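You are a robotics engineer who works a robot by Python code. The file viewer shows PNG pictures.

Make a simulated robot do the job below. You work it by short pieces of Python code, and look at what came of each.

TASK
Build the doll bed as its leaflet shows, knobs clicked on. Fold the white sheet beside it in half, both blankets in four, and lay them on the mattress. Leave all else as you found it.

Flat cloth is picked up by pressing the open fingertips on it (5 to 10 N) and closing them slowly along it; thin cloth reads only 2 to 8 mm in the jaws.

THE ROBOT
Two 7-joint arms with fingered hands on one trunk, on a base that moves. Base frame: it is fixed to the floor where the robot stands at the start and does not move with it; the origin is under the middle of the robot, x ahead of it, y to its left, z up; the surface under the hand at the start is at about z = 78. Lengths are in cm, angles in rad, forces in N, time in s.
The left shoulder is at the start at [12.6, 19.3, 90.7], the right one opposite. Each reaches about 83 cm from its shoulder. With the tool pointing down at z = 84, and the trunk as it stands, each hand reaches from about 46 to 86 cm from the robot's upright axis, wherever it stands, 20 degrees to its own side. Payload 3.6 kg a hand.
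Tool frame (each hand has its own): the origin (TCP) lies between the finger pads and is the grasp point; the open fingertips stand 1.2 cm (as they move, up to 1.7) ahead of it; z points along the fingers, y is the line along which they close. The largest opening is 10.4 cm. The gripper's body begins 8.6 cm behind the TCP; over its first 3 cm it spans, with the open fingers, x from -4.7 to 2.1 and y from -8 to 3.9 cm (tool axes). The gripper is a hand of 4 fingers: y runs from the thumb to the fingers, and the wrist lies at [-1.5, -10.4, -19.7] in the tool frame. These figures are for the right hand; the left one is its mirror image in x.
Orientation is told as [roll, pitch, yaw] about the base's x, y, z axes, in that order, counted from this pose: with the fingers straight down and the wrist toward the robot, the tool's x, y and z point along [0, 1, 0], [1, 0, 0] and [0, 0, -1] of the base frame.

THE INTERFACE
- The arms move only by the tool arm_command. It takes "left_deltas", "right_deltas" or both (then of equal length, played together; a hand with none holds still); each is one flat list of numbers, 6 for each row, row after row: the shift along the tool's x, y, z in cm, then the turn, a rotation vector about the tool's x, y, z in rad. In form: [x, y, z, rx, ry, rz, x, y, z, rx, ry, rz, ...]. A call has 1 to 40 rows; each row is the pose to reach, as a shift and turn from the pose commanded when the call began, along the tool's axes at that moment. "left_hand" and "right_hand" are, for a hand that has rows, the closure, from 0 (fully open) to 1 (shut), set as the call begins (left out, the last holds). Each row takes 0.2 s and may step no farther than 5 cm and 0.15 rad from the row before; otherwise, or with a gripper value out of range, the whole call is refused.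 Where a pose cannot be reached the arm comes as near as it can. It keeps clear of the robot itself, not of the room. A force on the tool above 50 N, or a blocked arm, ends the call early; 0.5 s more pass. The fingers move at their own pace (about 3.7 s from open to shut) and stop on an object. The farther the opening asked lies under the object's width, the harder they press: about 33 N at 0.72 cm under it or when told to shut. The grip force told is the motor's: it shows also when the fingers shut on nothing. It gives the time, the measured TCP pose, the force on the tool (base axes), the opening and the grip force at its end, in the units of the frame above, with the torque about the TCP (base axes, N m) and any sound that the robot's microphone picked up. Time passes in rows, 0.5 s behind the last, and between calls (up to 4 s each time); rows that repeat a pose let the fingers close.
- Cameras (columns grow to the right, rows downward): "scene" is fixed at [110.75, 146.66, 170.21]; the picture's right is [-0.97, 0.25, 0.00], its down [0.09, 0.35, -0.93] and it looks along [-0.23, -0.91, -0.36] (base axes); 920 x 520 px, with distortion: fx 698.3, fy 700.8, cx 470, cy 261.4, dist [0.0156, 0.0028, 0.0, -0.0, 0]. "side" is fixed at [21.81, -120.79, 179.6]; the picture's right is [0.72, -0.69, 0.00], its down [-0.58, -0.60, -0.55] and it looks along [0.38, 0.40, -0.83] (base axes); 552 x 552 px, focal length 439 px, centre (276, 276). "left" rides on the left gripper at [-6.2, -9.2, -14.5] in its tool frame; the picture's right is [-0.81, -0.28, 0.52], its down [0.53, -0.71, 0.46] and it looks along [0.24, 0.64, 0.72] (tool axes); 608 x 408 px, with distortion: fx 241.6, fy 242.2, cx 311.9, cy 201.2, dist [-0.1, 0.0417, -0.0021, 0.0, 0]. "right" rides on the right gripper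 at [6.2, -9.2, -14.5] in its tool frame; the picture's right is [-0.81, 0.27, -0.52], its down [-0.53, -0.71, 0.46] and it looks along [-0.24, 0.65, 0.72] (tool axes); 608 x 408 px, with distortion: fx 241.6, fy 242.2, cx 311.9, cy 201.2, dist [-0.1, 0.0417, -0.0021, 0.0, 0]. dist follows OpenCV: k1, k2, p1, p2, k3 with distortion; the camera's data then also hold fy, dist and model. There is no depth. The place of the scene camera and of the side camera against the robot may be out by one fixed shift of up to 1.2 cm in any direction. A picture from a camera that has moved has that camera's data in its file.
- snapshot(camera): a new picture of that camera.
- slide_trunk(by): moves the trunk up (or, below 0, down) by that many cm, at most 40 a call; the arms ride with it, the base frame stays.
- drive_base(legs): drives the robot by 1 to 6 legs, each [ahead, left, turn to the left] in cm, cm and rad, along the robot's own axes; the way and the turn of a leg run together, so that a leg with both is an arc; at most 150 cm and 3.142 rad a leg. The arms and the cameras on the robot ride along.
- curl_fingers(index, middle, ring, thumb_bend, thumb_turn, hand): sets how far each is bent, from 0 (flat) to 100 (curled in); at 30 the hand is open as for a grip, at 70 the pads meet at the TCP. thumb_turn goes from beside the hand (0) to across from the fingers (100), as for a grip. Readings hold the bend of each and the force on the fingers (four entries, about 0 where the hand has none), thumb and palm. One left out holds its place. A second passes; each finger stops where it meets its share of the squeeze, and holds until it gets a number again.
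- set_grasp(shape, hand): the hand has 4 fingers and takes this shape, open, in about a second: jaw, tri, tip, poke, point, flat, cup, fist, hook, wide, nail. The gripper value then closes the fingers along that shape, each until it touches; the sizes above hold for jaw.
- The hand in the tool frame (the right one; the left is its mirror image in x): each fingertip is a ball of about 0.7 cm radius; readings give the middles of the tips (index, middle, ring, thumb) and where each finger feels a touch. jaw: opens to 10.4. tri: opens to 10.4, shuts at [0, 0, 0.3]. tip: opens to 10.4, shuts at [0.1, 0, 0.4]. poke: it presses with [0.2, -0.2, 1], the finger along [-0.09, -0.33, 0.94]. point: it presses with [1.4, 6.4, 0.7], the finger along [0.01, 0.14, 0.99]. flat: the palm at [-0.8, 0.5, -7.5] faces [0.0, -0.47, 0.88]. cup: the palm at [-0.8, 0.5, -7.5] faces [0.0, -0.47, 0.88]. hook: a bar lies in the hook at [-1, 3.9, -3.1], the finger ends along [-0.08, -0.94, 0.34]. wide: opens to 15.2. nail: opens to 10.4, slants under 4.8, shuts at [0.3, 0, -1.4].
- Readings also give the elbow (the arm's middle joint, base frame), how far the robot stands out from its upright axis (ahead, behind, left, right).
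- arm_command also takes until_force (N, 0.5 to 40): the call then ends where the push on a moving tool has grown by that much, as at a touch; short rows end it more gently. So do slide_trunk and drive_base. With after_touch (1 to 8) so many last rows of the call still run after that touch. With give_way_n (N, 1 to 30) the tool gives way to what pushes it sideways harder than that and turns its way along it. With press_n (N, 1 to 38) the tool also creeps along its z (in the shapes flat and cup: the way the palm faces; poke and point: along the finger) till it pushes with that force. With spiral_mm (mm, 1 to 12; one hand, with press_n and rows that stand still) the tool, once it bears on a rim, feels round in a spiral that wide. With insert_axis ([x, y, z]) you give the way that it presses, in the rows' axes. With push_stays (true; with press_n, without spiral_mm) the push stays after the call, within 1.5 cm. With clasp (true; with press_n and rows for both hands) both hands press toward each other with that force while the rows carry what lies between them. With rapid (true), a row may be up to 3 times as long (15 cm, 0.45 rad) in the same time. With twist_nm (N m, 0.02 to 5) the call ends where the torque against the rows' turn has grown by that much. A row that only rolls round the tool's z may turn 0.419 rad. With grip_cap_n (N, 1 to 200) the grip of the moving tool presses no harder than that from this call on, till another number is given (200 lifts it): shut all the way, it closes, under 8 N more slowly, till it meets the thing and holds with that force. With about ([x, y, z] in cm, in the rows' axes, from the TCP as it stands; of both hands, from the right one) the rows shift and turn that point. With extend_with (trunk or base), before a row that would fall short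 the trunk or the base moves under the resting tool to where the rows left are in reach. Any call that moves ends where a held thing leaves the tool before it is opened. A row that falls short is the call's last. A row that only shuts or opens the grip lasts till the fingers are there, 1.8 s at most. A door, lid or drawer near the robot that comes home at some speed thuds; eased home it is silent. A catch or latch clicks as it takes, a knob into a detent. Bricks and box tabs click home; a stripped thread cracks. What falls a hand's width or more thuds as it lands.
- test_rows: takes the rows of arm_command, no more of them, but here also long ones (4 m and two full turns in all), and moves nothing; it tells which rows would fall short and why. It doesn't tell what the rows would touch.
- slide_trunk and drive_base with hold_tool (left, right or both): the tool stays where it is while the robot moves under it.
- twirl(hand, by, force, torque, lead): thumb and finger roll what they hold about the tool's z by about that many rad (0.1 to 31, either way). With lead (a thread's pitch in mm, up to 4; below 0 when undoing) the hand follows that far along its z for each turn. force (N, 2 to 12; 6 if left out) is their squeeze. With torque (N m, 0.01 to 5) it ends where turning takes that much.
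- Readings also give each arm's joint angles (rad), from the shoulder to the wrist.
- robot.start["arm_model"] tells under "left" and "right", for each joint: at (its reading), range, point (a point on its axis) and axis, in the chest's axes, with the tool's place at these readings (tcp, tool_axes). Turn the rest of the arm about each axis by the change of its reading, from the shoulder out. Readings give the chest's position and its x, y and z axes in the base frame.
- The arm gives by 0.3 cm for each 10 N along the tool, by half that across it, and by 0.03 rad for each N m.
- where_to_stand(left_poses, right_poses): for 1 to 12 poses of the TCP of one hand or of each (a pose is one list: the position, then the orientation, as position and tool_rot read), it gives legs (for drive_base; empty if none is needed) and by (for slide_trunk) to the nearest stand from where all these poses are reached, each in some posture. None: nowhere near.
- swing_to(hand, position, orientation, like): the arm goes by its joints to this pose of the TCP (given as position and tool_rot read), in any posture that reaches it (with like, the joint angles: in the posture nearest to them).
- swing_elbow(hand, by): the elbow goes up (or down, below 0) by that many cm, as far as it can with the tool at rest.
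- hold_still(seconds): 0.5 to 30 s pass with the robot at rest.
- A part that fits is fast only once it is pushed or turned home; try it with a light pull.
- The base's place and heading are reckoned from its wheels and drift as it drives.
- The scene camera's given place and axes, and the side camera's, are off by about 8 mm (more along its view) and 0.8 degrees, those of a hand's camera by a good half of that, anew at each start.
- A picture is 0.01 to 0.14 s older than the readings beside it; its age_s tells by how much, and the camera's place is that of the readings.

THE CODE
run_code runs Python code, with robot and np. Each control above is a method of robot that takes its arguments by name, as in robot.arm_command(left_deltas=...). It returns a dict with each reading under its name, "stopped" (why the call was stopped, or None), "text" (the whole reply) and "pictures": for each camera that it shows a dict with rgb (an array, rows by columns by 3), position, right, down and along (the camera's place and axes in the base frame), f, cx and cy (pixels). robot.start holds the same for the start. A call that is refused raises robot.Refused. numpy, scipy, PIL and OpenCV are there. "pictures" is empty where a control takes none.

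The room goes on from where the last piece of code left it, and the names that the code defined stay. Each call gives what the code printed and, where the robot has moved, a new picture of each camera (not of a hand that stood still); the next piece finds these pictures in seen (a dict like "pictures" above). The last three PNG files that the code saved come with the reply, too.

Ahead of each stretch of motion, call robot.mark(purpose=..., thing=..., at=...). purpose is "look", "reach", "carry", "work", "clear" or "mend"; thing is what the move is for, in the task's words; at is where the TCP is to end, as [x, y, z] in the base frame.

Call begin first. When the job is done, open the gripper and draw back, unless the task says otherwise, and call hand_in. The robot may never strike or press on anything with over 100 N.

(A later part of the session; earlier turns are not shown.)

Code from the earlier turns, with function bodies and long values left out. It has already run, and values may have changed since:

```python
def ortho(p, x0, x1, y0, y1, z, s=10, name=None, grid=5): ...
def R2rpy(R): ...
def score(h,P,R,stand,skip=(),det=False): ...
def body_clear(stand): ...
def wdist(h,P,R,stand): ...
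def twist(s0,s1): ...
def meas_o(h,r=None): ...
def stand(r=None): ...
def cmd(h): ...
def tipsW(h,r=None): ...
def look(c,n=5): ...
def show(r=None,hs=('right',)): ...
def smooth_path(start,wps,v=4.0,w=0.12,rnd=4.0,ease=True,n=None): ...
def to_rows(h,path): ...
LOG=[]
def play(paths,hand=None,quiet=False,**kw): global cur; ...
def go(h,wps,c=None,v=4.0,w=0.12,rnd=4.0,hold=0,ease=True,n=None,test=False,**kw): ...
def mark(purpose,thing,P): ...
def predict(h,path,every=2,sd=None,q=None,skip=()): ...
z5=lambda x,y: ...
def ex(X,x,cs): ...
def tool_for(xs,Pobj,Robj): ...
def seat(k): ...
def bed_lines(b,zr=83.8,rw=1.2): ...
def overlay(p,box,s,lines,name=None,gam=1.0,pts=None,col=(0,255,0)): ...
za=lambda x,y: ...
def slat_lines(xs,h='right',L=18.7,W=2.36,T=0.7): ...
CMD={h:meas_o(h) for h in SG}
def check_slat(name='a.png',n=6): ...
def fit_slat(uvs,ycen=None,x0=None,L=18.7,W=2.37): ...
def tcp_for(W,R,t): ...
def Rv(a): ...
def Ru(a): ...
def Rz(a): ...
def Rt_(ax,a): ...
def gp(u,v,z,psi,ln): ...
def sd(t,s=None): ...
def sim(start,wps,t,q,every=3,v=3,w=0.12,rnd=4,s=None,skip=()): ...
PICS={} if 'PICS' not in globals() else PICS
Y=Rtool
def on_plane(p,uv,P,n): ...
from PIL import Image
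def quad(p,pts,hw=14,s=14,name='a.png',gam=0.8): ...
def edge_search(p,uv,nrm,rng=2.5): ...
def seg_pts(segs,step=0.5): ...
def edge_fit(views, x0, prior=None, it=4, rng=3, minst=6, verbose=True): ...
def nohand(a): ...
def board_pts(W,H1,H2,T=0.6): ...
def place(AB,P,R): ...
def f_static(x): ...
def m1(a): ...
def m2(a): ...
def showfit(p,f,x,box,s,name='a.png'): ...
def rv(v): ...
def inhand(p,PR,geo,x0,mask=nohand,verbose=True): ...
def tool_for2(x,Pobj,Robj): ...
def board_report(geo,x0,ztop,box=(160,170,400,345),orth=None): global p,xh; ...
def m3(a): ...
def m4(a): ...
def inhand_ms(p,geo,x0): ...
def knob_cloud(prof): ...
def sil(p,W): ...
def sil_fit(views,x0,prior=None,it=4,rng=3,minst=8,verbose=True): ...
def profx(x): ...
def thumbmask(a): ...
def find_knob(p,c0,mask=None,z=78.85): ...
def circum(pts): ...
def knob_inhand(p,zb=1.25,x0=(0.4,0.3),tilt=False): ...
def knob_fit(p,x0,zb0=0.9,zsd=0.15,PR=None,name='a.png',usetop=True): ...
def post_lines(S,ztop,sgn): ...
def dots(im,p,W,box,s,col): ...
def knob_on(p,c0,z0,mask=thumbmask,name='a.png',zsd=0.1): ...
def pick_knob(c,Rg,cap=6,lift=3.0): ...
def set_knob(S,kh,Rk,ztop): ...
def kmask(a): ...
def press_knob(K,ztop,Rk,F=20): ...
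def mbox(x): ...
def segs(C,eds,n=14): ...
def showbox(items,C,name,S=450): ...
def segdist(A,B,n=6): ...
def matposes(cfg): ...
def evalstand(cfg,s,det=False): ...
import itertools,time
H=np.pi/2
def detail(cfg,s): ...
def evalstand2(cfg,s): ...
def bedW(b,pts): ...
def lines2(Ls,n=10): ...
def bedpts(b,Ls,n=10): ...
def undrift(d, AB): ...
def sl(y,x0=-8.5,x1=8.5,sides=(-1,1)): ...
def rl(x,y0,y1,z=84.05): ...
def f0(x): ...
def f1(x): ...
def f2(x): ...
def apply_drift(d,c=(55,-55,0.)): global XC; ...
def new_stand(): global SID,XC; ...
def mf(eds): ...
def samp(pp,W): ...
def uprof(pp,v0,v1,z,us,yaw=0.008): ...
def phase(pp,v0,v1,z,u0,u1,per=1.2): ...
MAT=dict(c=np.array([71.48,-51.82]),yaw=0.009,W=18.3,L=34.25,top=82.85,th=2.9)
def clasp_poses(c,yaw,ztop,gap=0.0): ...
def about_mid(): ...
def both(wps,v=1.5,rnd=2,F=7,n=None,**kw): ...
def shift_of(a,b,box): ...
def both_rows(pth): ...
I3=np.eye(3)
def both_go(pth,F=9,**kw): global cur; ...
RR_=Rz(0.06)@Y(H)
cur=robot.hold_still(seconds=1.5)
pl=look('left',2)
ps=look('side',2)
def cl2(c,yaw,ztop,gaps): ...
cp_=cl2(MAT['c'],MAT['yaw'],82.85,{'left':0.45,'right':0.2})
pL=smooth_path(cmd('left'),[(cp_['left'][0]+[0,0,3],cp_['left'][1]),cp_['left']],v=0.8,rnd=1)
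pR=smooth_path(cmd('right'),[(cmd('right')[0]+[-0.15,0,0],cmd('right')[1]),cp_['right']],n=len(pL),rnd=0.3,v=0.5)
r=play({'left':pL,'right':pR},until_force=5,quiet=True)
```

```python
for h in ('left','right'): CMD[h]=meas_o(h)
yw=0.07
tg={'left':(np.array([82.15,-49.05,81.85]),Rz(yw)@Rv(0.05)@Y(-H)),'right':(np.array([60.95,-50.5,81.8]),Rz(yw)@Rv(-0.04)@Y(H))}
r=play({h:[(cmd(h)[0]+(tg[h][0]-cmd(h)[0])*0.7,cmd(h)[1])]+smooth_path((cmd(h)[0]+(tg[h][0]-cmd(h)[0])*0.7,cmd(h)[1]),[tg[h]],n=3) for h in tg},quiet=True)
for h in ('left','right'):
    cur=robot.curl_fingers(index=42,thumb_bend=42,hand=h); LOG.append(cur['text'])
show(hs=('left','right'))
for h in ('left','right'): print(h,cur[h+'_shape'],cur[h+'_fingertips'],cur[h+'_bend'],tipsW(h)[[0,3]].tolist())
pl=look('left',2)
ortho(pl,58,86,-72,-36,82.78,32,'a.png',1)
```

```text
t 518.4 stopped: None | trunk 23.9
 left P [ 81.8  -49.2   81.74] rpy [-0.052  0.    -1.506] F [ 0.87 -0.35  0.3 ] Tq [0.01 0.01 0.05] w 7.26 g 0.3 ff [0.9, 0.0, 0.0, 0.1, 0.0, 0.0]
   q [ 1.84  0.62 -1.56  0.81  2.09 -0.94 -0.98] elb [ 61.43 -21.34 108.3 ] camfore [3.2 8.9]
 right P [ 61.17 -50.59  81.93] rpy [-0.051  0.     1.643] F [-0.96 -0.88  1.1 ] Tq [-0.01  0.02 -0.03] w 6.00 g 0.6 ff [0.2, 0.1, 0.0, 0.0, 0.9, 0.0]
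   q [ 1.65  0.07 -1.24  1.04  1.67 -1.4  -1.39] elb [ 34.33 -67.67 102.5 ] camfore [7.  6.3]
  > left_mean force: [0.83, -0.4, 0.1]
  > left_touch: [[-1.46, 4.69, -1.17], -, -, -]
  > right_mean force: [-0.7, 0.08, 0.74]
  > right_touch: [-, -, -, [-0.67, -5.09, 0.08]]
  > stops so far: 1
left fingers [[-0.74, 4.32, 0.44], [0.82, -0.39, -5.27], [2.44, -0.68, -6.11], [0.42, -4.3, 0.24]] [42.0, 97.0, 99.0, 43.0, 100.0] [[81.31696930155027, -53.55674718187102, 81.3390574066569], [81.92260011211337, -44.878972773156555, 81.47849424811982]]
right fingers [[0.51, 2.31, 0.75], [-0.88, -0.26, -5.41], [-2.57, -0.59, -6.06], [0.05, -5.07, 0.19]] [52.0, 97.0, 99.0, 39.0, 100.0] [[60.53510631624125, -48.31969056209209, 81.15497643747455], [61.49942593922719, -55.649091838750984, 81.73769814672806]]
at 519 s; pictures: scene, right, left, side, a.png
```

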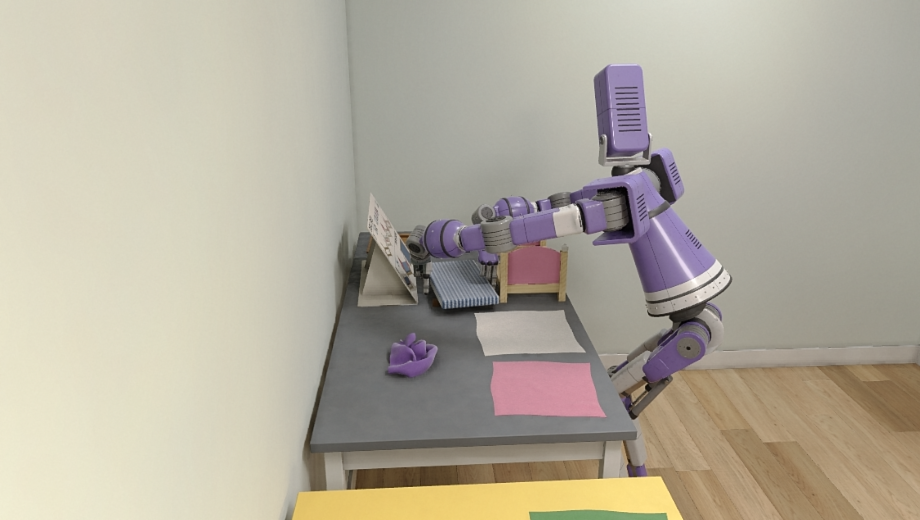

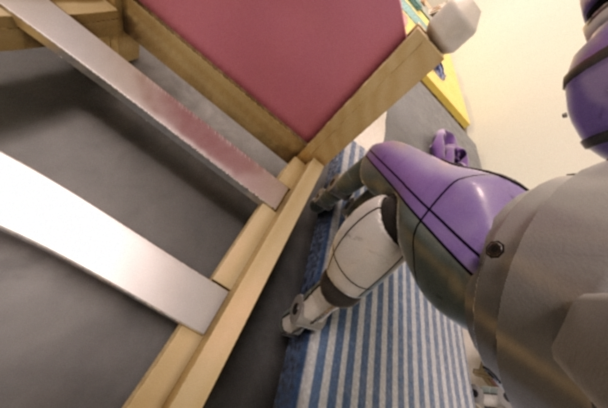

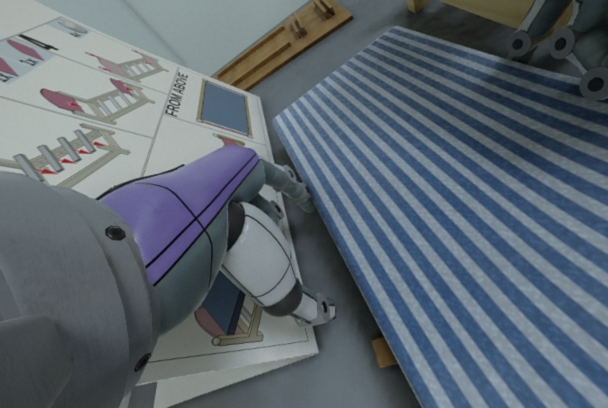

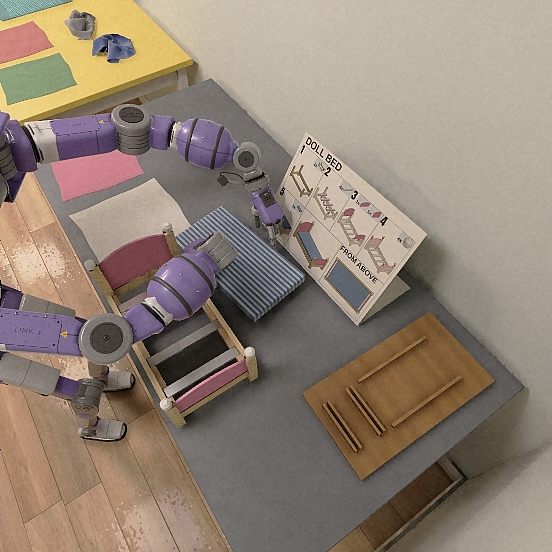

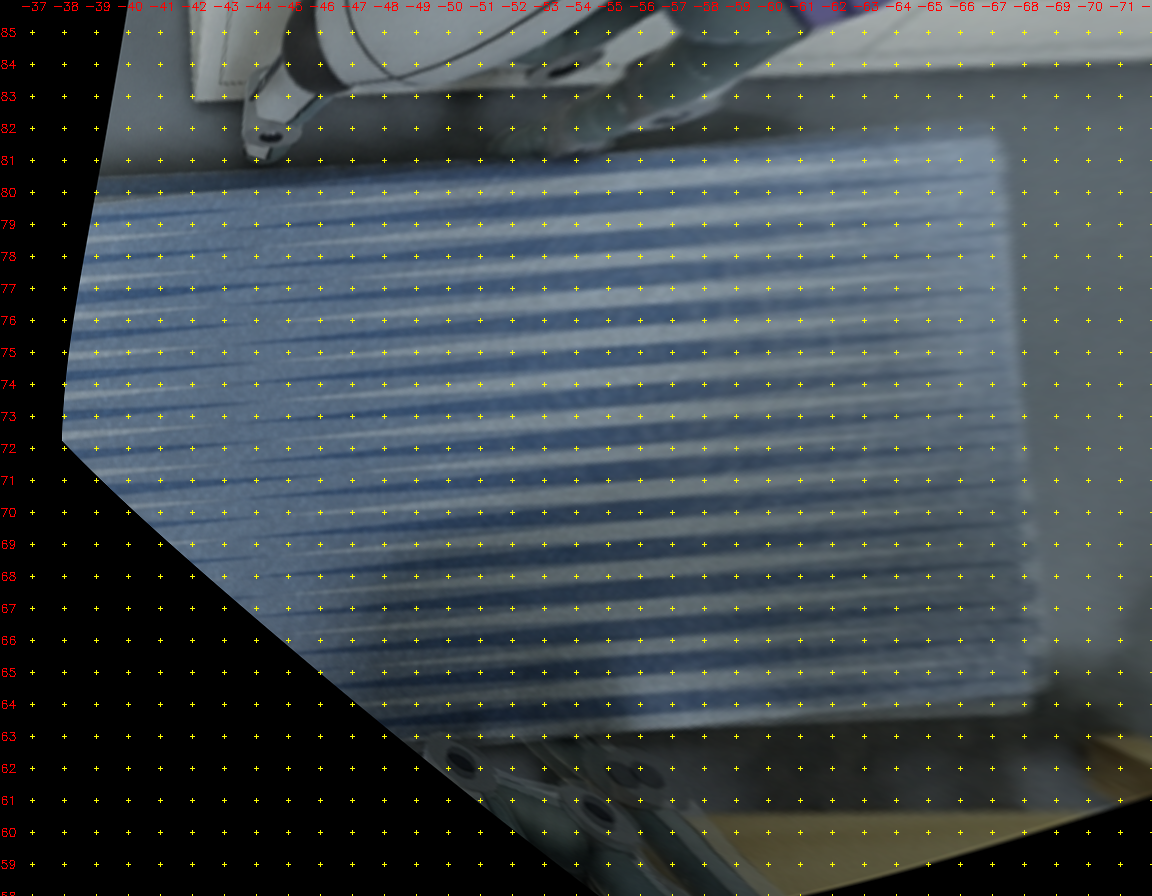

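```python
cur=robot.hold_still(seconds=0.5); show(hs=('left','right'))
for h in ('left','right'): print(h,cur[h+'_shape'],cur[h+'_fingertips'],cur[h+'_bend'],tipsW(h)[[0,3]].tolist())
pl=look('left',1); pr=look('right',1); ps=look('side',1)
ortho(pl,58,86,-72,-36,82.78,32,'a.png',1); ortho(ps,50,90,-76,-28,82.8,20,'b.png',2); ortho(pr,52,70,-62,-30,82.8,36,'c.png',1)
```

```text
t 519.9 stopped: None | trunk 23.9
 left P [ 81.79 -49.16  81.71] rpy [-0.052  0.    -1.504] F [ 0.36  0.27 -0.2 ] Tq [-0.    0.02  0.01] w 6.93 g 0.4 ff [0.3, 0.0, 0.0, 0.0, 0.0, 0.1]
   q [ 1.84  0.63 -1.56  0.81  2.09 -0.94 -0.97] elb [ 61.43 -21.34 108.3 ] camfore [3.2 8.9]
 right P [ 61.2  -50.48  81.91] rpy [-0.049 -0.002  1.639] F [-0.33 -0.46  0.  ] Tq [ 0.05  0.04 -0.03] w 9.48 g 0.8 ff [0.0, 0.1, 0.0, 0.1, 0.5, 0.0]
   q [ 1.65  0.06 -1.24  1.04  1.67 -1.4  -1.38] elb [ 34.33 -67.67 102.5 ] camfore [7.  6.3]
  > left_mean force: [2.19, -0.21, 0.28]
  > left_touch: [[-0.84, 4.79, -1.21], -, -, -]
  > right_mean force: [-2.3, 0.21, 0.55]
  > right_touch: [-, -, -, [-1.38, -5.59, 0.07]]
  > stops so far: 1
left fingers [[0.01, 4.17, 0.16], [0.82, -0.39, -5.27], [2.44, -0.68, -6.11], [0.39, -4.3, 0.2]] [45.0, 97.0, 99.0, 43.0, 100.0] [[82.07083477345645, -53.317395162925465, 81.54969650557528], [81.87952615821955, -44.84114969228468, 81.48999947735979]]
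right fingers [[0.53, 5.17, 0.46], [-0.88, -0.26, -5.41], [-2.57, -0.59, -6.06], [-0.7, -5.62, 0.1]] [34.0, 97.0, 99.0, 36.0, 100.0] [[60.335611145459566, -45.36011330710801, 81.43493347451896], [62.28227821702413, -56.04273928657662, 81.83316644059363]]
at 520 s; pictures: scene, right, side, a.png, b.png, c.png
```

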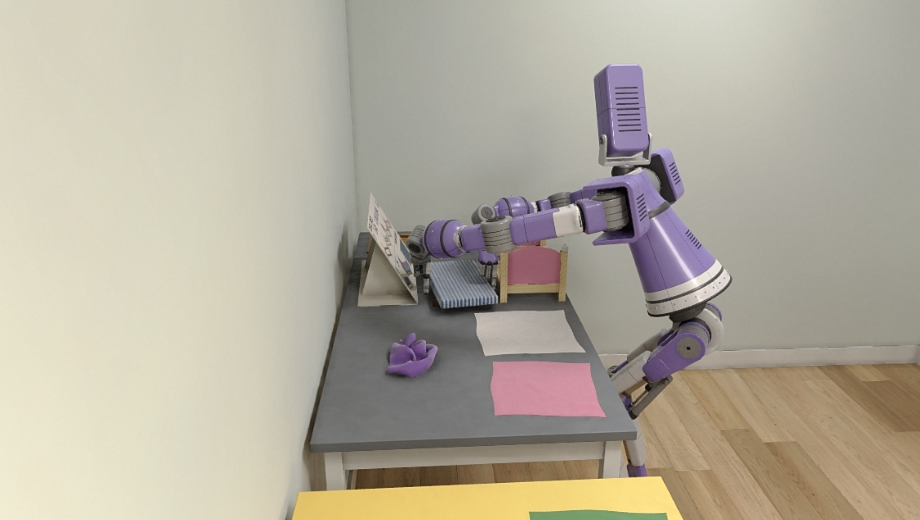

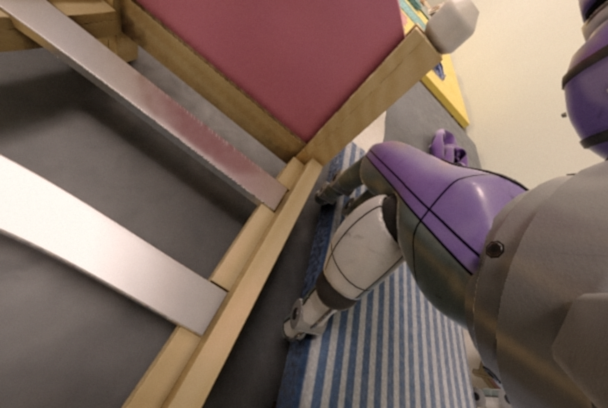

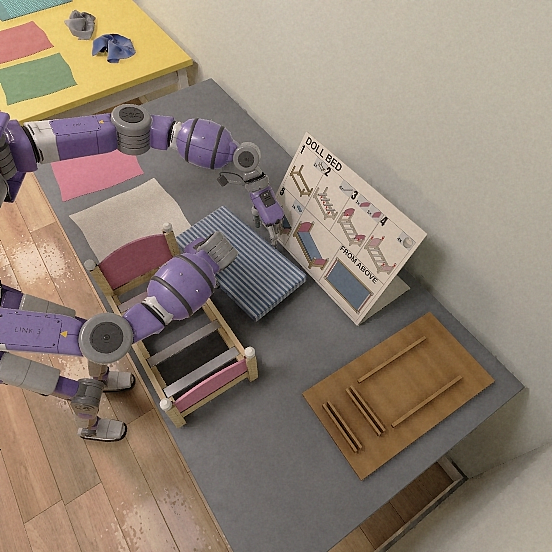

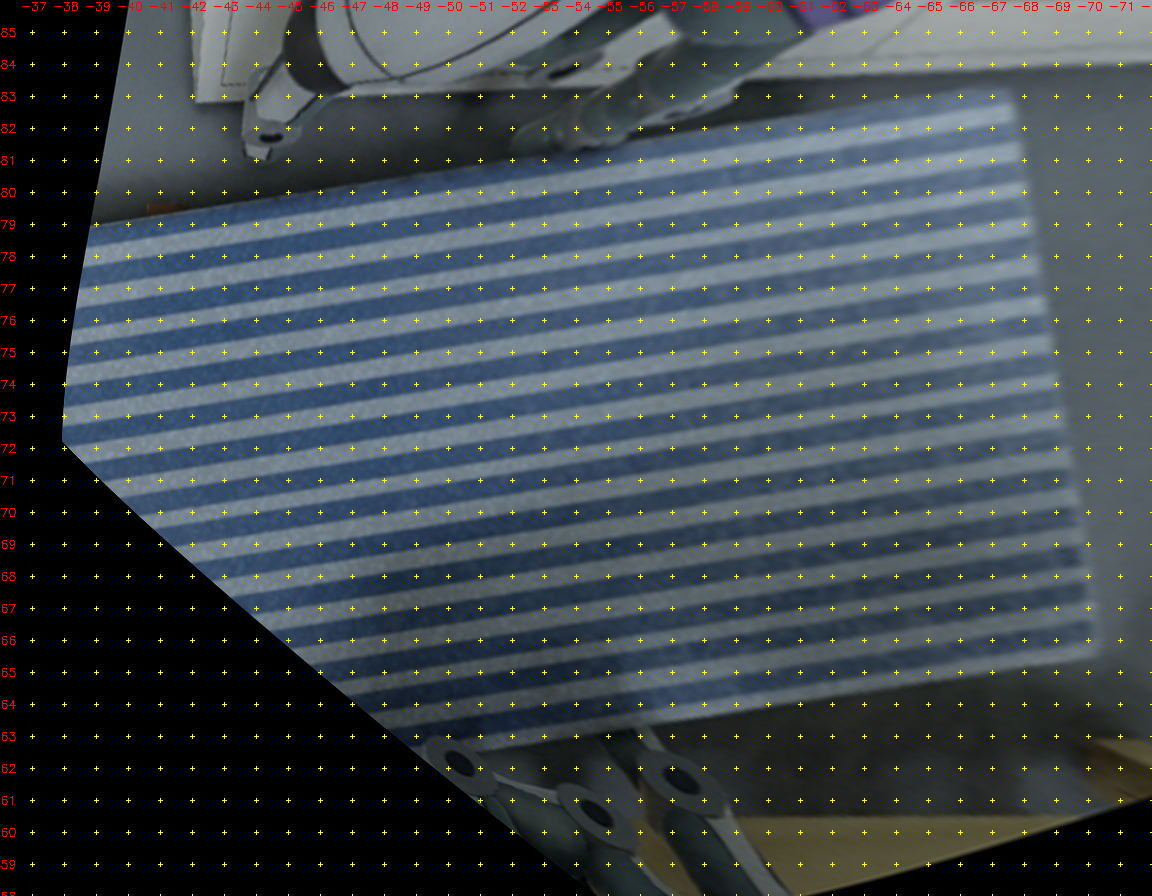

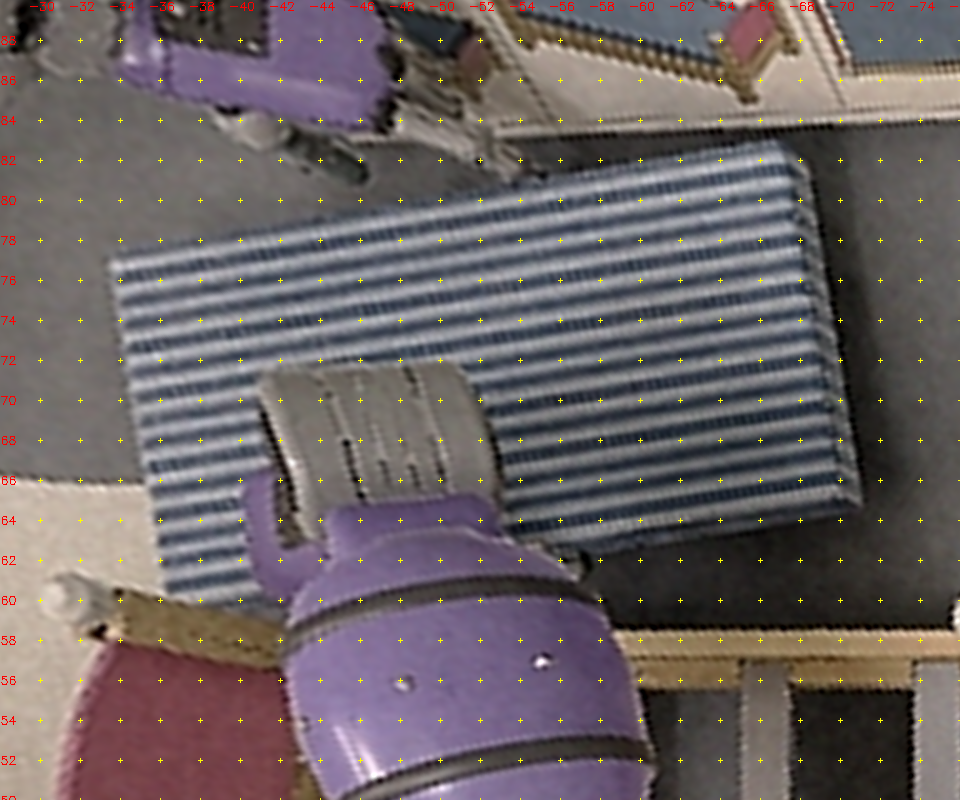

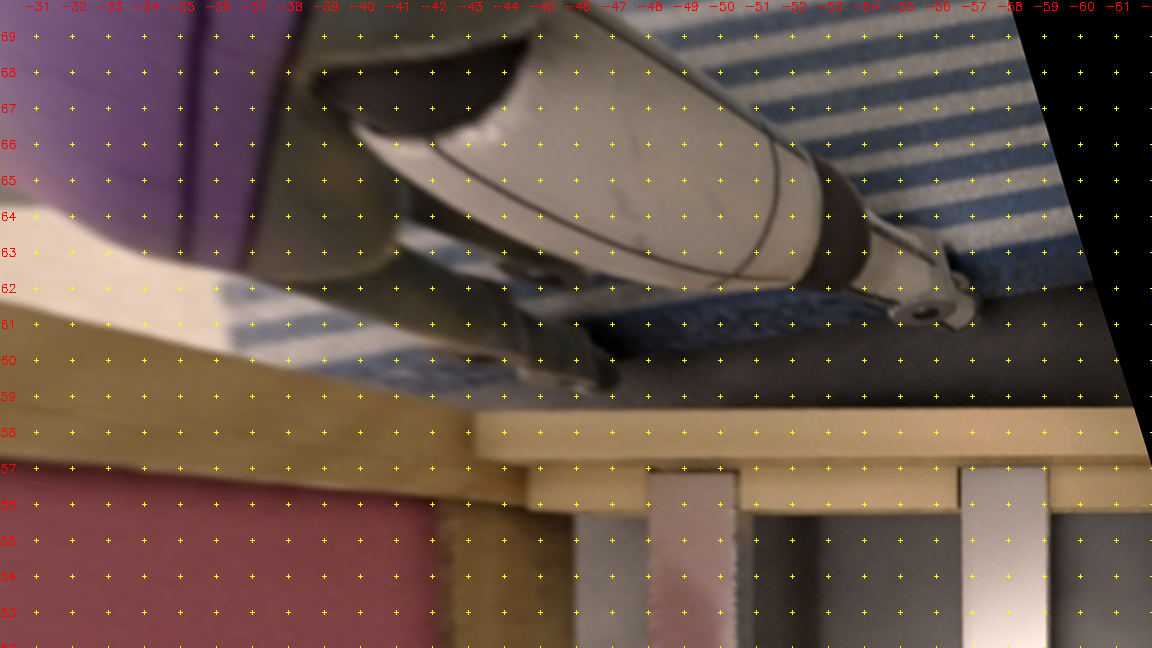

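```python
def cl3(c,yaw,ztop,gap=0.0,lean=0.2,depth=1.35,tips=None):
    out={}
    for h,sg,y0 in (('left',1,-H),('right',-1,H)):
        t=np.array((tips or {}).get(h,[[0,4.5,0.4],[0,-4.5,0.25]]),float); a,b=t
        dy=np.arctan2(a[0]-b[0],a[1]-b[1])
        R=Rz(yaw)@Rv(sg*lean)@Y(y0)@rv([0,0,dy]); nrm=Rz(yaw)@np.array([sg,0,0.])
        out[h]=(np.array([c[0],c[1],ztop-depth])+nrm*(MAT['W']/2+0.7+gap)-R@((a+b)/2),R)
    return out
keyp=[cl3((71.6,-52.1),0.155,82.85,0.5),cl3((70.3,-62.2),0.0,87.8),cl3((58,-62.2),0,87.8),cl3((47.7,-62.2),0,85.9)]
def ev3(s):
    wd=[wdist(h,*k[h],s) for k in keyp for h in k]
    if max(wd)>58 or min(wd)<27.5: return -9,None
    return min(score(h,*k[h],s,skip=('mat','table','bed','l1','l2','l3','l4')) for k in keyp for h in k),(round(min(wd),1),round(max(wd),1))
res=[]
for u,v,hd in itertools.product((12,14,16,18),(-50,-46,-42,-38,-35),(-1.0,-0.9,-0.8,-0.7,-0.6,-0.5)):
    s=(u,v,hd,23.9); e,w=ev3(s)
    if e>0: res.append((round(e,1),s,w,round(min(body_clear(s)),1)))
res.sort(reverse=True)
for r_ in res[:20]: print(r_)
print(stand())
```

```text
(np.float64(4.7), (18, -35, -0.7, 23.9), (np.float64(32.5), np.float64(57.6)), np.float64(7.8))
(np.float64(4.3), (18, -35, -0.8, 23.9), (np.float64(34.4), np.float64(55.9)), np.float64(7.2))
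(np.float64(4.1), (18, -38, -0.8, 23.9), (np.float64(32.8), np.float64(54.6)), np.float64(7.2))
(np.float64(3.8), (18, -38, -0.7, 23.9), (np.float64(30.9), np.float64(56.2)), np.float64(7.8))
(np.float64(3.8), (18, -42, -0.8, 23.9), (np.float64(31.0), np.float64(53.5)), np.float64(7.2))
(np.float64(3.7), (16, -35, -0.8, 23.9), (np.float64(35.9), np.float64(57.7)), np.float64(8.8))
(np.float64(3.7), (16, -42, -0.7, 23.9), (np.float64(30.8), np.float64(56.5)), np.float64(9.4))
(np.float64(3.5), (16, -38, -0.8, 23.9), (np.float64(34.4), np.float64(56.4)), np.float64(8.8))
(np.float64(3.0), (16, -46, -0.7, 23.9), (np.float64(29.5), np.float64(55.2)), np.float64(9.4))
(np.float64(2.9), (18, -46, -0.8, 23.9), (np.float64(29.6), np.float64(53.3)), np.float64(7.2))
(np.float64(2.9), (14, -46, -0.7, 23.9), (np.float64(31.3), np.float64(57.1)), np.float64(11.1))
(np.float64(2.8), (18, -35, -0.9, 23.9), (np.float64(36.3), np.float64(56.4)), np.float64(6.7))
(np.float64(2.8), (16, -42, -0.8, 23.9), (np.float64(32.7), np.float64(55.4)), np.float64(8.8))
(np.float64(2.7), (18, -38, -0.6, 23.9), (np.float64(29.0), np.float64(58.0)), np.float64(8.5))
(np.float64(2.7), (18, -42, -0.7, 23.9), (np.float64(29.1), np.float64(54.6)), np.float64(7.8))
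(np.float64(2.5), (16, -50, -0.7, 23.9), (np.float64(28.7), np.float64(54.2)), np.float64(9.4))
(np.float64(2.5), (14, -50, -0.6, 23.9), (np.float64(28.7), np.float64(57.5)), np.float64(11.9))
(np.float64(2.4), (18, -38, -0.9, 23.9), (np.float64(34.6), np.float64(55.8)), np.float64(6.7))
(np.float64(2.0), (18, -46, -0.7, 23.9), (np.float64(27.7), np.float64(53.3)), np.float64(7.8))
(np.float64(1.9), (16, -46, -0.6, 23.9), (np.float64(27.6), np.float64(56.8)), np.float64(10.2))
(np.float64(13.970776617786008), np.float64(-32.64535528152251), np.float64(-0.5767015188543655), 23.879999999999995)
at 520 s; pictures: none, as the robot has not moved
```

```python
for h in ('left','right'): CMD[h]=meas_o(h)
Pl,Rl=cmd('left'); Pr,Rr=cmd('right')
r=play({'left':smooth_path((Pl,Rl),[(Pl+[0.5,0,0.4],Rl),(Pl+[0.3,-0.8,5.5],Rl)],n=7,v=1,rnd=0.5),'right':smooth_path((Pr,Rr),[(Pr+[-0.35,0,0.4],Rr),(Pr+[0.3,-2.5,5.5],Rr)],n=7,v=1,rnd=0.5)},quiet=True)
r=play({h:[cmd(h)] for h in ('left','right')},{'left':0.25,'right':0.25},quiet=True)
PICS['pre2_R']=look('right',2); PICS['pre2_L']=look('left',2)
tw=twist(stand(),(16.3,-42,-0.75)); print(tw)
cur=robot.drive_base(legs=[[float(x) for x in tw]],hold_tool='both'); LOG.append(cur['text'])
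new_stand(); show(hs=('left','right')); print(stand())
for h in ('left','right'): print(h,cur[h+'_shape'],cur[h+'_fingertips'],cur[h+'_bend'])
pr=look('right',2); pl=look('left',2)
Image.fromarray(np.hstack([ortho(PICS['pre2_R'],44,68,-66,-42,83.0,36,None,1),ortho(pr,44,68,-66,-42,83.0,36,None,1)]).astype(np.uint8)).save('a.png')
Image.fromarray(np.hstack([ortho(PICS['pre2_L'],54,88,-84,-38,82.8,20,None,2),ortho(pl,54,88,-84,-38,82.8,20,None,2)]).astype(np.uint8)).save('b.png')
```

```text
[np.float64(7.6050063378046175), np.float64(-5.944028510948878), np.float64(-0.1732984811456345)]
t 525.6 stopped: None | trunk 23.9
 left P [ 82.37 -49.58  84.06] rpy [-0.051 -0.002 -1.511] F [ 0.3   0.05 -0.4 ] Tq [-0.03  0.05 -0.02] w 8.01 g 0.0 ff [0.0, 0.0, 0.0, 0.1, 0.0, 0.1]
   q [ 1.78  1.25 -1.52  1.34  2.09 -0.88 -0.92] elb [ 63.57 -20.17 111.2 ] camfore [2.5 9.1]
 right P [ 61.32 -51.61  84.45] rpy [-0.047 -0.003  1.639] F [ 0.17 -0.38  0.6 ] Tq [ 0.02  0.   -0.01] w 7.86 g 0.1 ff [0.0, 0.1, 0.0, 0.0, 0.1, 0.0]
   q [ 1.66 -0.23 -1.31  1.05  1.62 -1.38 -1.24] elb [ 35.63 -72.42 103.3 ] camfore [6.9 6.5]
  > stops so far: 1
(np.float64(16.725549879705383), np.float64(-42.17075943438732), np.float64(-0.7537015188543655), 23.89999999999999)
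left tip [[0.0, 4.68, 0.43], [0.83, -0.38, -4.71], [2.48, -0.69, -5.44], [-0.03, -4.68, 0.31]] [39.0, 93.0, 95.0, 40.0, 99.0]
right tip [[-0.02, 4.58, 0.47], [-0.95, -0.38, -4.69], [-2.5, -0.68, -5.54], [-0.09, -4.7, 0.31]] [40.0, 93.0, 95.0, 40.0, 99.0]
at 526 s; pictures: scene, right, left, side, a.png, b.png
```

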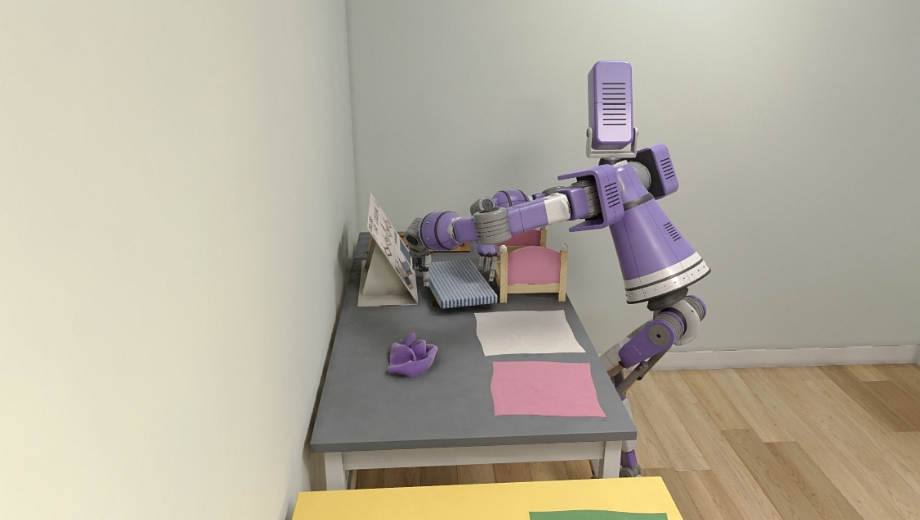

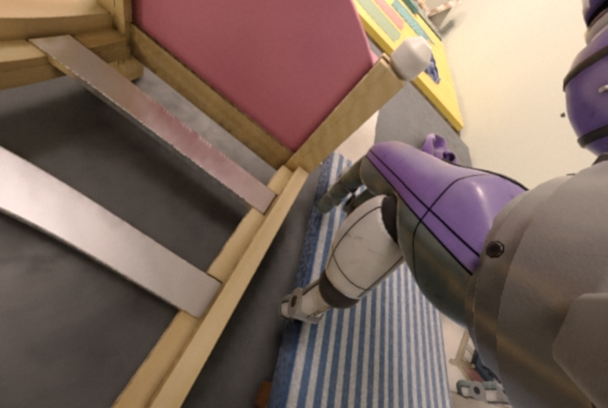

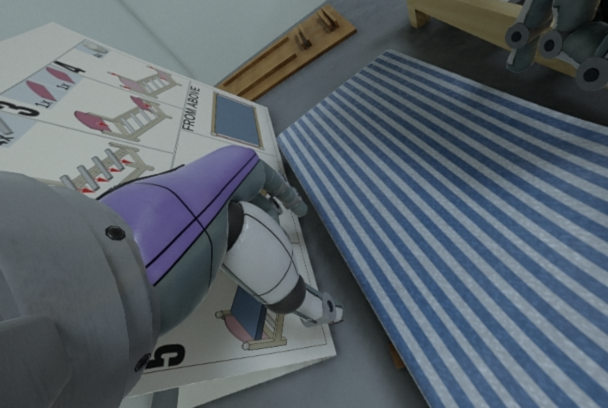

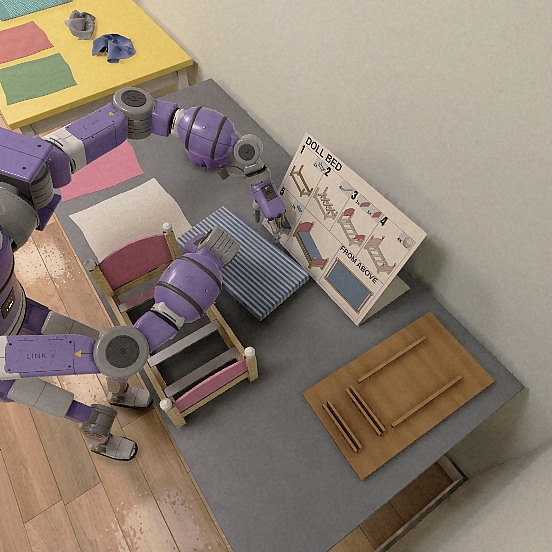

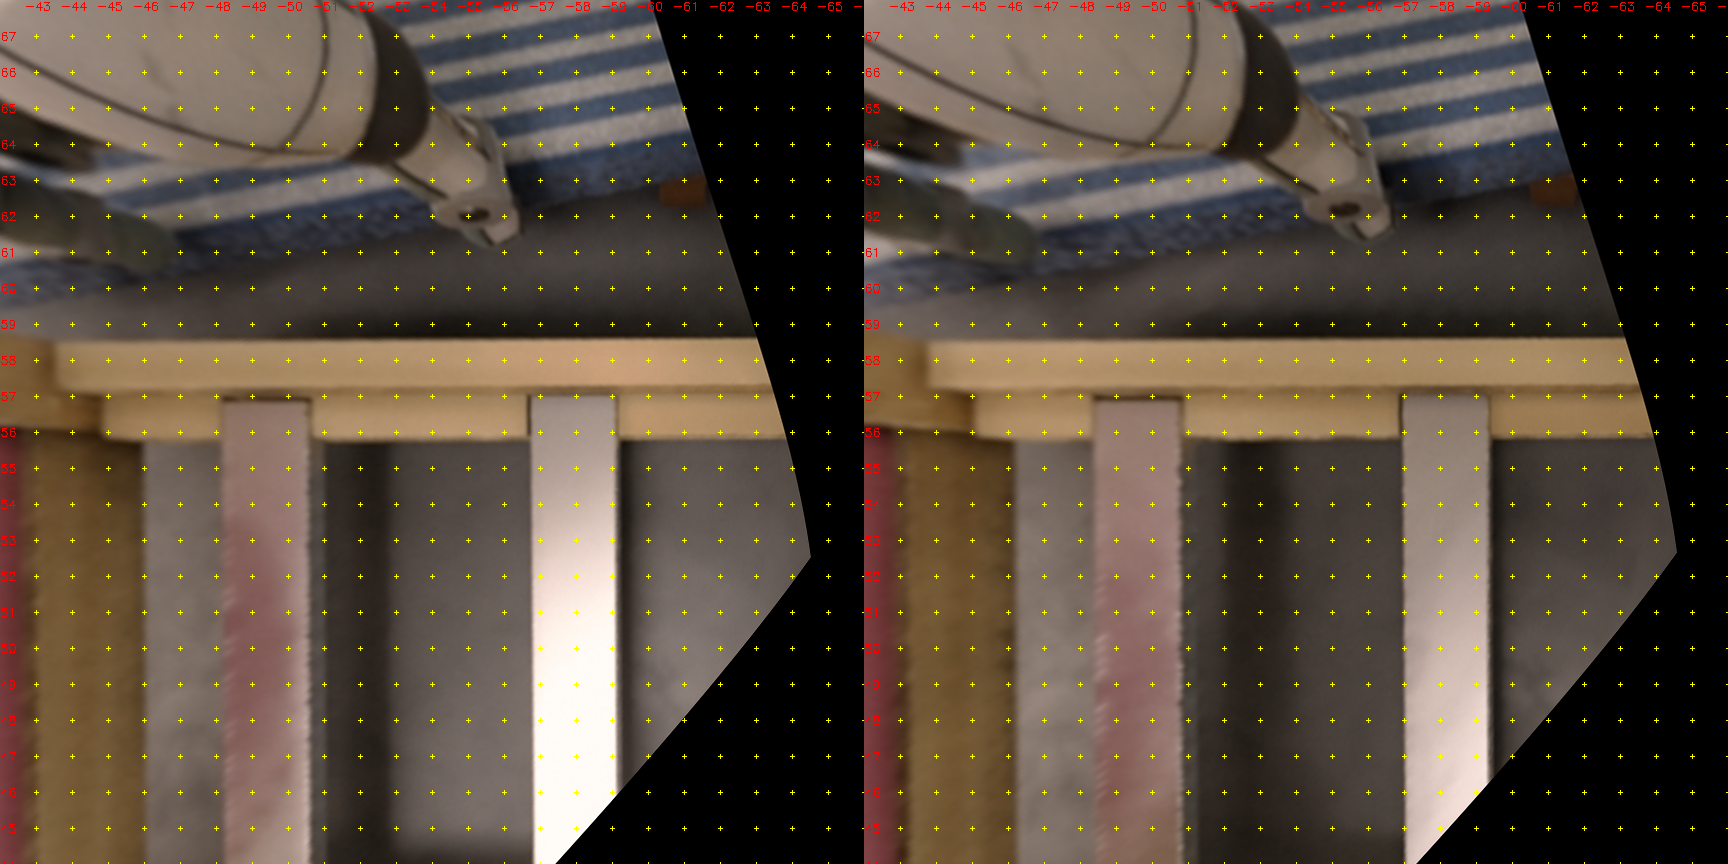

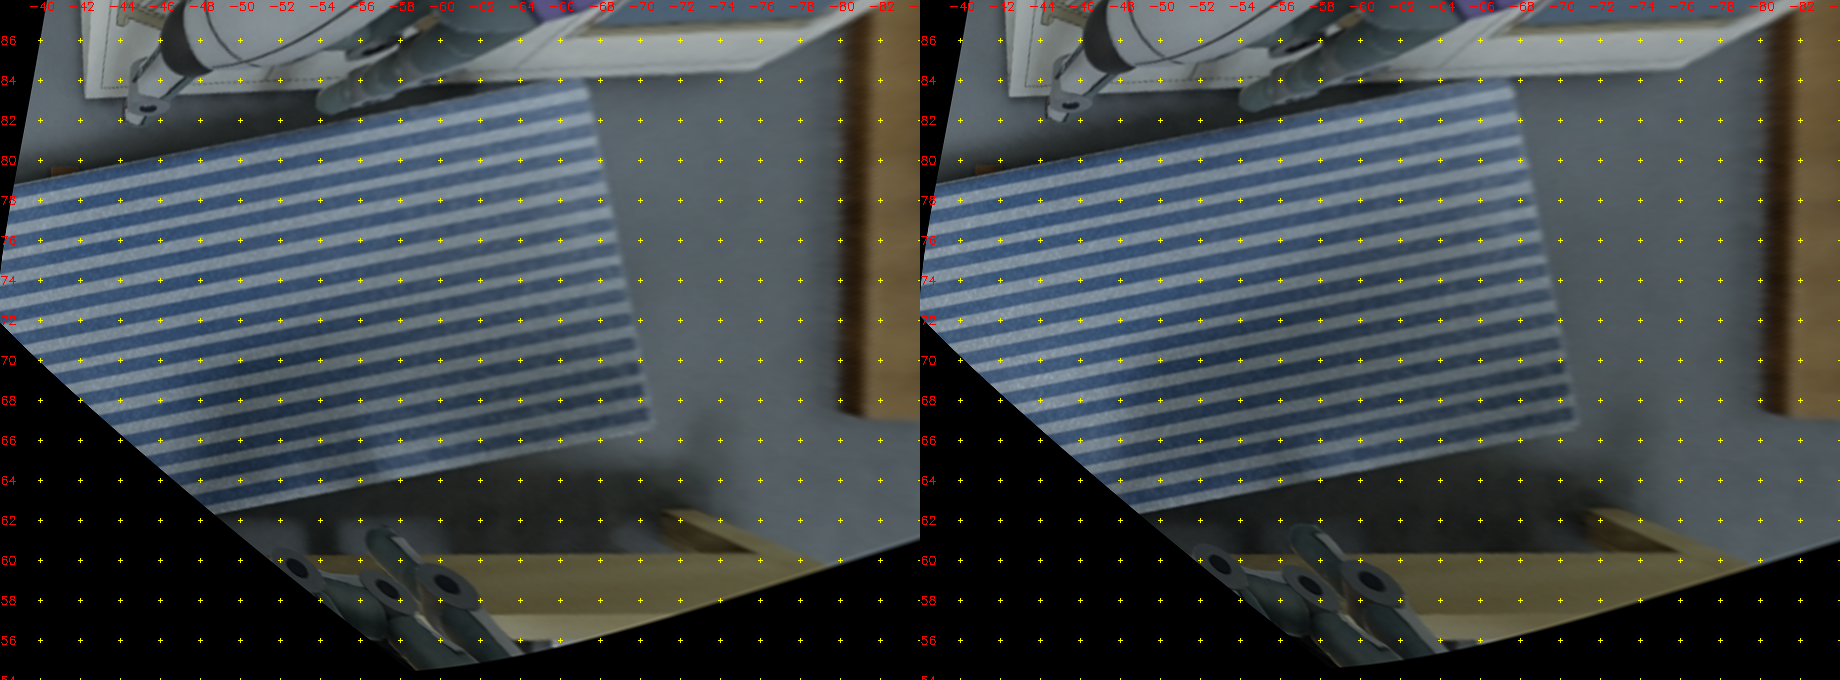

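```python
apply_drift([-0.04,0.24,0]); print([l for l in LOG[-3].split('\n') if 'stop' in l or 'left the' in l])
MAT.update(c=np.array([71.88,-52.14]),yaw=0.192)
tips={h:cur[h+'_fingertips'][::3] for h in ('left','right')}
cp_=cl3(MAT['c'],MAT['yaw'],82.85,0.55,tips=tips)
keyp=[cl3(MAT['c'],MAT['yaw'],84.5,0,tips=tips),cl3((70.6,-62.2),0.0,87.8,tips=tips),cl3((58,-62.2),0,87.8,tips=tips),cl3((47.7,-62.2),0,87.8,tips=tips),cl3((47.7,-62.2),0,85.9,tips=tips)]
rows={}
for h in cp_:
    CMD[h]=meas_o(h); P,R=cp_[h]; print(h,P,R2rpy(R),[P+R@np.array(t) for t in cur[h+'_fingertips']],wdist(h,P,R,stand()))
    path=smooth_path(cmd(h),[(P+[0,0,2.7],R),cp_[h]],n=6,rnd=0)+smooth_path(cp_[h],[k[h] for k in keyp],n=18,rnd=0,ease=False)
    rows[h+'_deltas']=to_rows(h,path); predict(h,path,every=4,skip=('mat','table','bed'))
print(robot.test_rows(**rows)['text'][:300])
```

```text
['stops so far: 1', 'stopped in row 4 (right hand): the held thing left the tool; the commanded pose is now the measured one']
left [ 82.18 -50.14  81.86] [-0.2  -0.   -1.38] [array([ 82.97, -54.75,  81.44]), array([ 83.82, -49.43,  86.31]), array([ 85.49, -48.8 ,  86.7 ]), array([ 81.21, -45.56,  81.56])] 52.975921850838716
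0 [ 82.31 -49.44  84.13] [ 1.75  1.24 -1.53  1.31  2.11 -0.89 -0.91] elb [ 63.43 -20.29 111.25] room 3.1 self 16.9 dq 0.03 cam [2.6 9.1]
4 [ 82.18 -50.14  82.73] [ 1.72  1.18 -1.54  1.21  2.2  -0.9  -0.85] elb [ 63.87 -21.7  110.39] room 1.2 self 16.4 dq 0.06 cam [2.6 9.1]
8 [ 81.22 -54.81  84.77] [ 1.75  1.09 -1.48  1.19  2.12 -0.97 -0.79] elb [ 64.76 -24.54 110.23] room 3.1 self 15.6 dq 0.05 cam [2.9 9. ]
12 [ 79.57 -62.2   86.81] [ 1.8   0.9  -1.46  1.08  2.07 -1.06 -0.77] elb [ 65.73 -30.59 110.09] room 5.3 self 13.7 dq 0.04 cam [3.6 8.8]
16 [ 70.9  -62.2   86.81] [ 1.77  1.06 -1.47  1.57  1.88 -0.89 -0.43] elb [ 65.02 -25.52 110.35] room 10.0 self 15.3 dq 0.10 cam [0.9 9.4]
20 [ 62.24 -62.2   86.81] [ 1.81  1.13 -1.57  1.92  1.64 -0.76 -0.06] elb [ 64.6  -23.5  111.18] room 6.6 self 15.9 dq 0.10 cam [-1.8  9.3]
23 [ 57.64 -62.2   84.91] [ 1.78  1.12 -1.63  2.06  1.43 -0.7   0.16] elb [ 64.55 -23.64 110.52] room 3.6 self 15.9 dq 0.07 cam [-3.3  8.9]
right [ 61.53 -54.09  81.87] [-0.2  -0.    1.76] [array([ 60.8 , -49.57,  81.42]), array([ 61.6 , -54.47,  86.66]), array([ 62.98, -54.52,  87.8 ]), array([ 62.54, -58.68,  81.58])] 54.43814841909494
0 [ 61.32 -51.73  84.47] [ 1.63 -0.23 -1.31  1.04  1.63 -1.37 -1.28] elb [ 35.23 -72.25 103.5 ] room 6.9 self 3.3 dq 0.04 cam [6.9 6.5]
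4 [ 61.53 -54.09  82.73] [ 1.57 -0.15 -1.28  1.1   1.59 -1.34 -1.47] elb [ 33.58 -73.93 101.73] room 4.9 self 3.8 dq 0.03 cam [6.6 6.8]
8 [ 61.39 -57.8   85.06] [ 1.6  -0.06 -1.25  1.18  1.6  -1.35 -1.38] elb [ 32.3  -76.75 102.52] room 5.0 self 4.4 dq 0.05 cam [6.7 6.7]
12 [ 57.49 -62.14  86.82] [ 1.57  0.15 -1.19  1.45  1.58 -1.36 -1.23] elb [ 27.81 -81.44 101.72] room 4.7 self 6.2 dq 0.11 cam [6.8 6.6]
16 [ 49.61 -62.14  86.82] [ 1.52  0.37 -1.21  1.83  1.57 -1.32 -1.08] elb [ 21.67 -85.18 100.64] room 4.8 self 8.4 dq 0.09 cam [6.3 7. ]
20 [ 41.73 -62.14  86.82] [ 1.48  0.6  -1.24  2.14  1.57 -1.26 -0.99] elb [ 15.22 -87.87 101.03] room 7.0 self 10.7 dq 0.07 cam [5.7 7.5]
23 [ 37.72 -62.14  84.92] [ 1.41  0.71 -1.26  2.25  1.52 -1.21 -1.  ] elb [ 11.21 -88.29 100.5 ] room 7.6 self 11.9 dq 0.05 cam [5.4 7.8]
every row is in reach
left fingertips at the last pose, as now bent (base frame): [[45.4, -76.0, 84.5], [48.1, -71.3, 89.3], [49.9, -71.3, 89.8], [47.0, -66.8, 84.6]]
right fingertips at the last pose, as now bent (base frame): [[27.5, -63.6, 84.5], [26.5, -68.5, 89.7], [27.8, -69.0, 90.9], [25.9, -
at 526 s; pictures: scene, side
```

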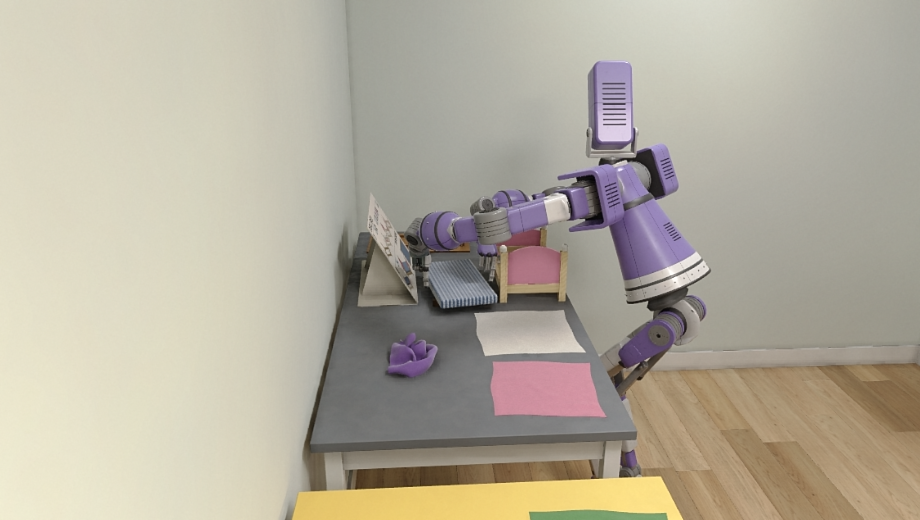

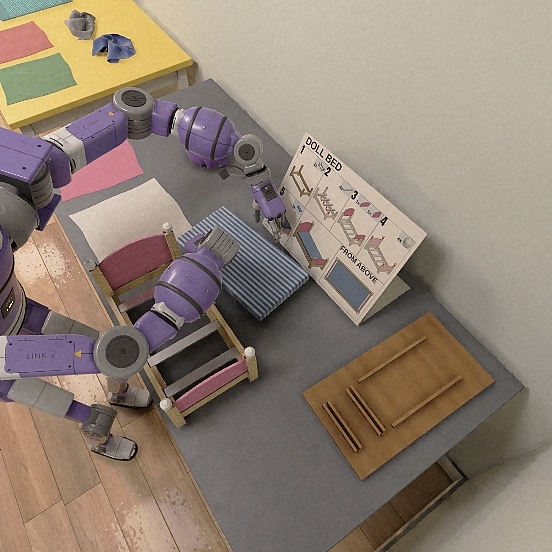

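```python
mark('mend','mattress',cp_['right'][0])
pp={h:smooth_path(cmd(h),[(cp_[h][0]+[0,0,2.6],cp_[h][1]),cp_[h]],v=0.7,w=0.06,rnd=0.7) for h in cp_}
r=play(pp,until_force=5,quiet=True); print(r['stopped'])
if r['stopped'] is None:
    both_go([(np.zeros(3),I3)]*8,F=7)
    for h in cp_: print(h,cur[h+'_fingertips'][::3])
    both_go(smooth_path((np.zeros(3),I3),[(np.array([0,0,1.0]),I3)],v=0.3),F=7)
    for h in cp_: print(h,cur[h+'_fingertips'][::3])
```

```text
None
t 530.4 stopped: None | trunk 23.9
 left P [ 81.41 -50.29  81.97] rpy [-0.192 -0.002 -1.379] F [ 7.56  0.91 -0.2 ] Tq [-0.01 -0.    0.02] w 7.53 g 0.1 ff [3.9, 0.1, 0.1, 0.1, 3.8, 0.0]
   q [ 1.72  1.21 -1.52  1.27  2.16 -0.86 -0.82] elb [ 63.81 -21.   110.2 ] camfore [2.1 9.2]
 right P [ 62.38 -53.91  81.86] rpy [-0.197 -0.002  1.756] F [-6.78 -1.29  2.  ] Tq [0.07 0.03 0.09] w 7.23 g 4.1 ff [4.5, 0.0, 0.1, 0.0, 2.3, 0.0]
   q [ 1.7  -0.16 -1.46  1.04  1.77 -1.23 -1.51] elb [ 34.84 -74.33 103.9 ] camfore [5.7 7.5]
  > left_mean force: [3.51, -0.14, -0.31]
  > left_touch: [[-0.48, 4.57, 0.45], -, -, [-0.38, -4.69, 0.36]]
  > right_mean force: [-3.21, -0.33, 1.1]
  > right_touch: [[-0.37, 4.11, 1.04], -, -, [-0.31, -3.96, 0.73]]
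  > left joints allow a turn about the tool's z of: [0.873, -3.142]
  > right joints allow a turn about the tool's z of: [3.142, -0.349]
  > stops so far: 1
left [40.0, 93.0, 95.0, 41.0, 100.0] [[82.22561130771732, -54.902056744904975, 81.55726227992119], [80.68270402029772, -45.7379679611172, 81.59486367992967]]
right [45.0, 95.0, 97.0, 42.0, 98.0] [[61.61121109938628, -50.1076281358249, 81.36768583492879], [62.95164461027474, -57.78211099673189, 81.38352314948146]]
left [[0.0, 4.68, 0.43], [0.22, -4.61, 0.33]]
right [[0.15, 3.88, 0.48], [0.24, -3.91, 0.43]]
t 532.1 stopped: None | trunk 23.9
 left P [ 81.36 -50.35  82.96] rpy [-0.192 -0.002 -1.382] F [ 5.3   1.03 -0.8 ] Tq [-0.04 -0.06  0.03] w 6.39 g 1.8 ff [3.0, 0.1, 0.0, 0.0, 2.7, 0.0]
   q [ 1.73  1.22 -1.51  1.29  2.15 -0.87 -0.8 ] elb [ 63.78 -20.8  110.5 ] camfore [2.2 9.2]
 right P [ 62.43 -53.95  82.77] rpy [-0.197  0.     1.754] F [-5.82 -1.53 -0.3 ] Tq [ 0.08  0.01 -0.02] w 7.68 g 0.5 ff [3.0, 0.0, 0.0, 0.0, 2.7, 0.0]
   q [ 1.71 -0.15 -1.45  1.06  1.77 -1.24 -1.49] elb [ 34.79 -74.65 104.3 ] camfore [5.8 7.5]
  > left_touch: [[-0.51, 3.54, 0.59], -, -, [-0.36, -3.7, 0.45]]
  > right_touch: [[-0.4, 4.53, 0.98], -, -, [-0.23, -4.6, 0.73]]
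  > left joints allow a turn about the tool's z of: [0.873, -3.316]
  > right joints allow a turn about the tool's z of: [3.142, -0.524]
  > stops so far: 1
left [47.0, 98.0, 100.0, 45.0, 100.0] [[81.97771814602113, -53.87898551452524, 82.45889958845102], [80.96940412215527, -46.547634098374346, 82.55211569316354]]
right [42.0, 94.0, 96.0, 41.0, 98.0] [[61.630950536749445, -49.88179363468859, 82.25226895887387], [62.85341611553847, -58.38142856431074, 82.41714458418907]]
left [[0.04, 3.58, 0.51], [0.4, -3.81, 0.33]]
right [[0.14, 4.15, 0.5], [0.45, -4.43, 0.27]]
at 532 s; pictures: scene, right, left, side
```

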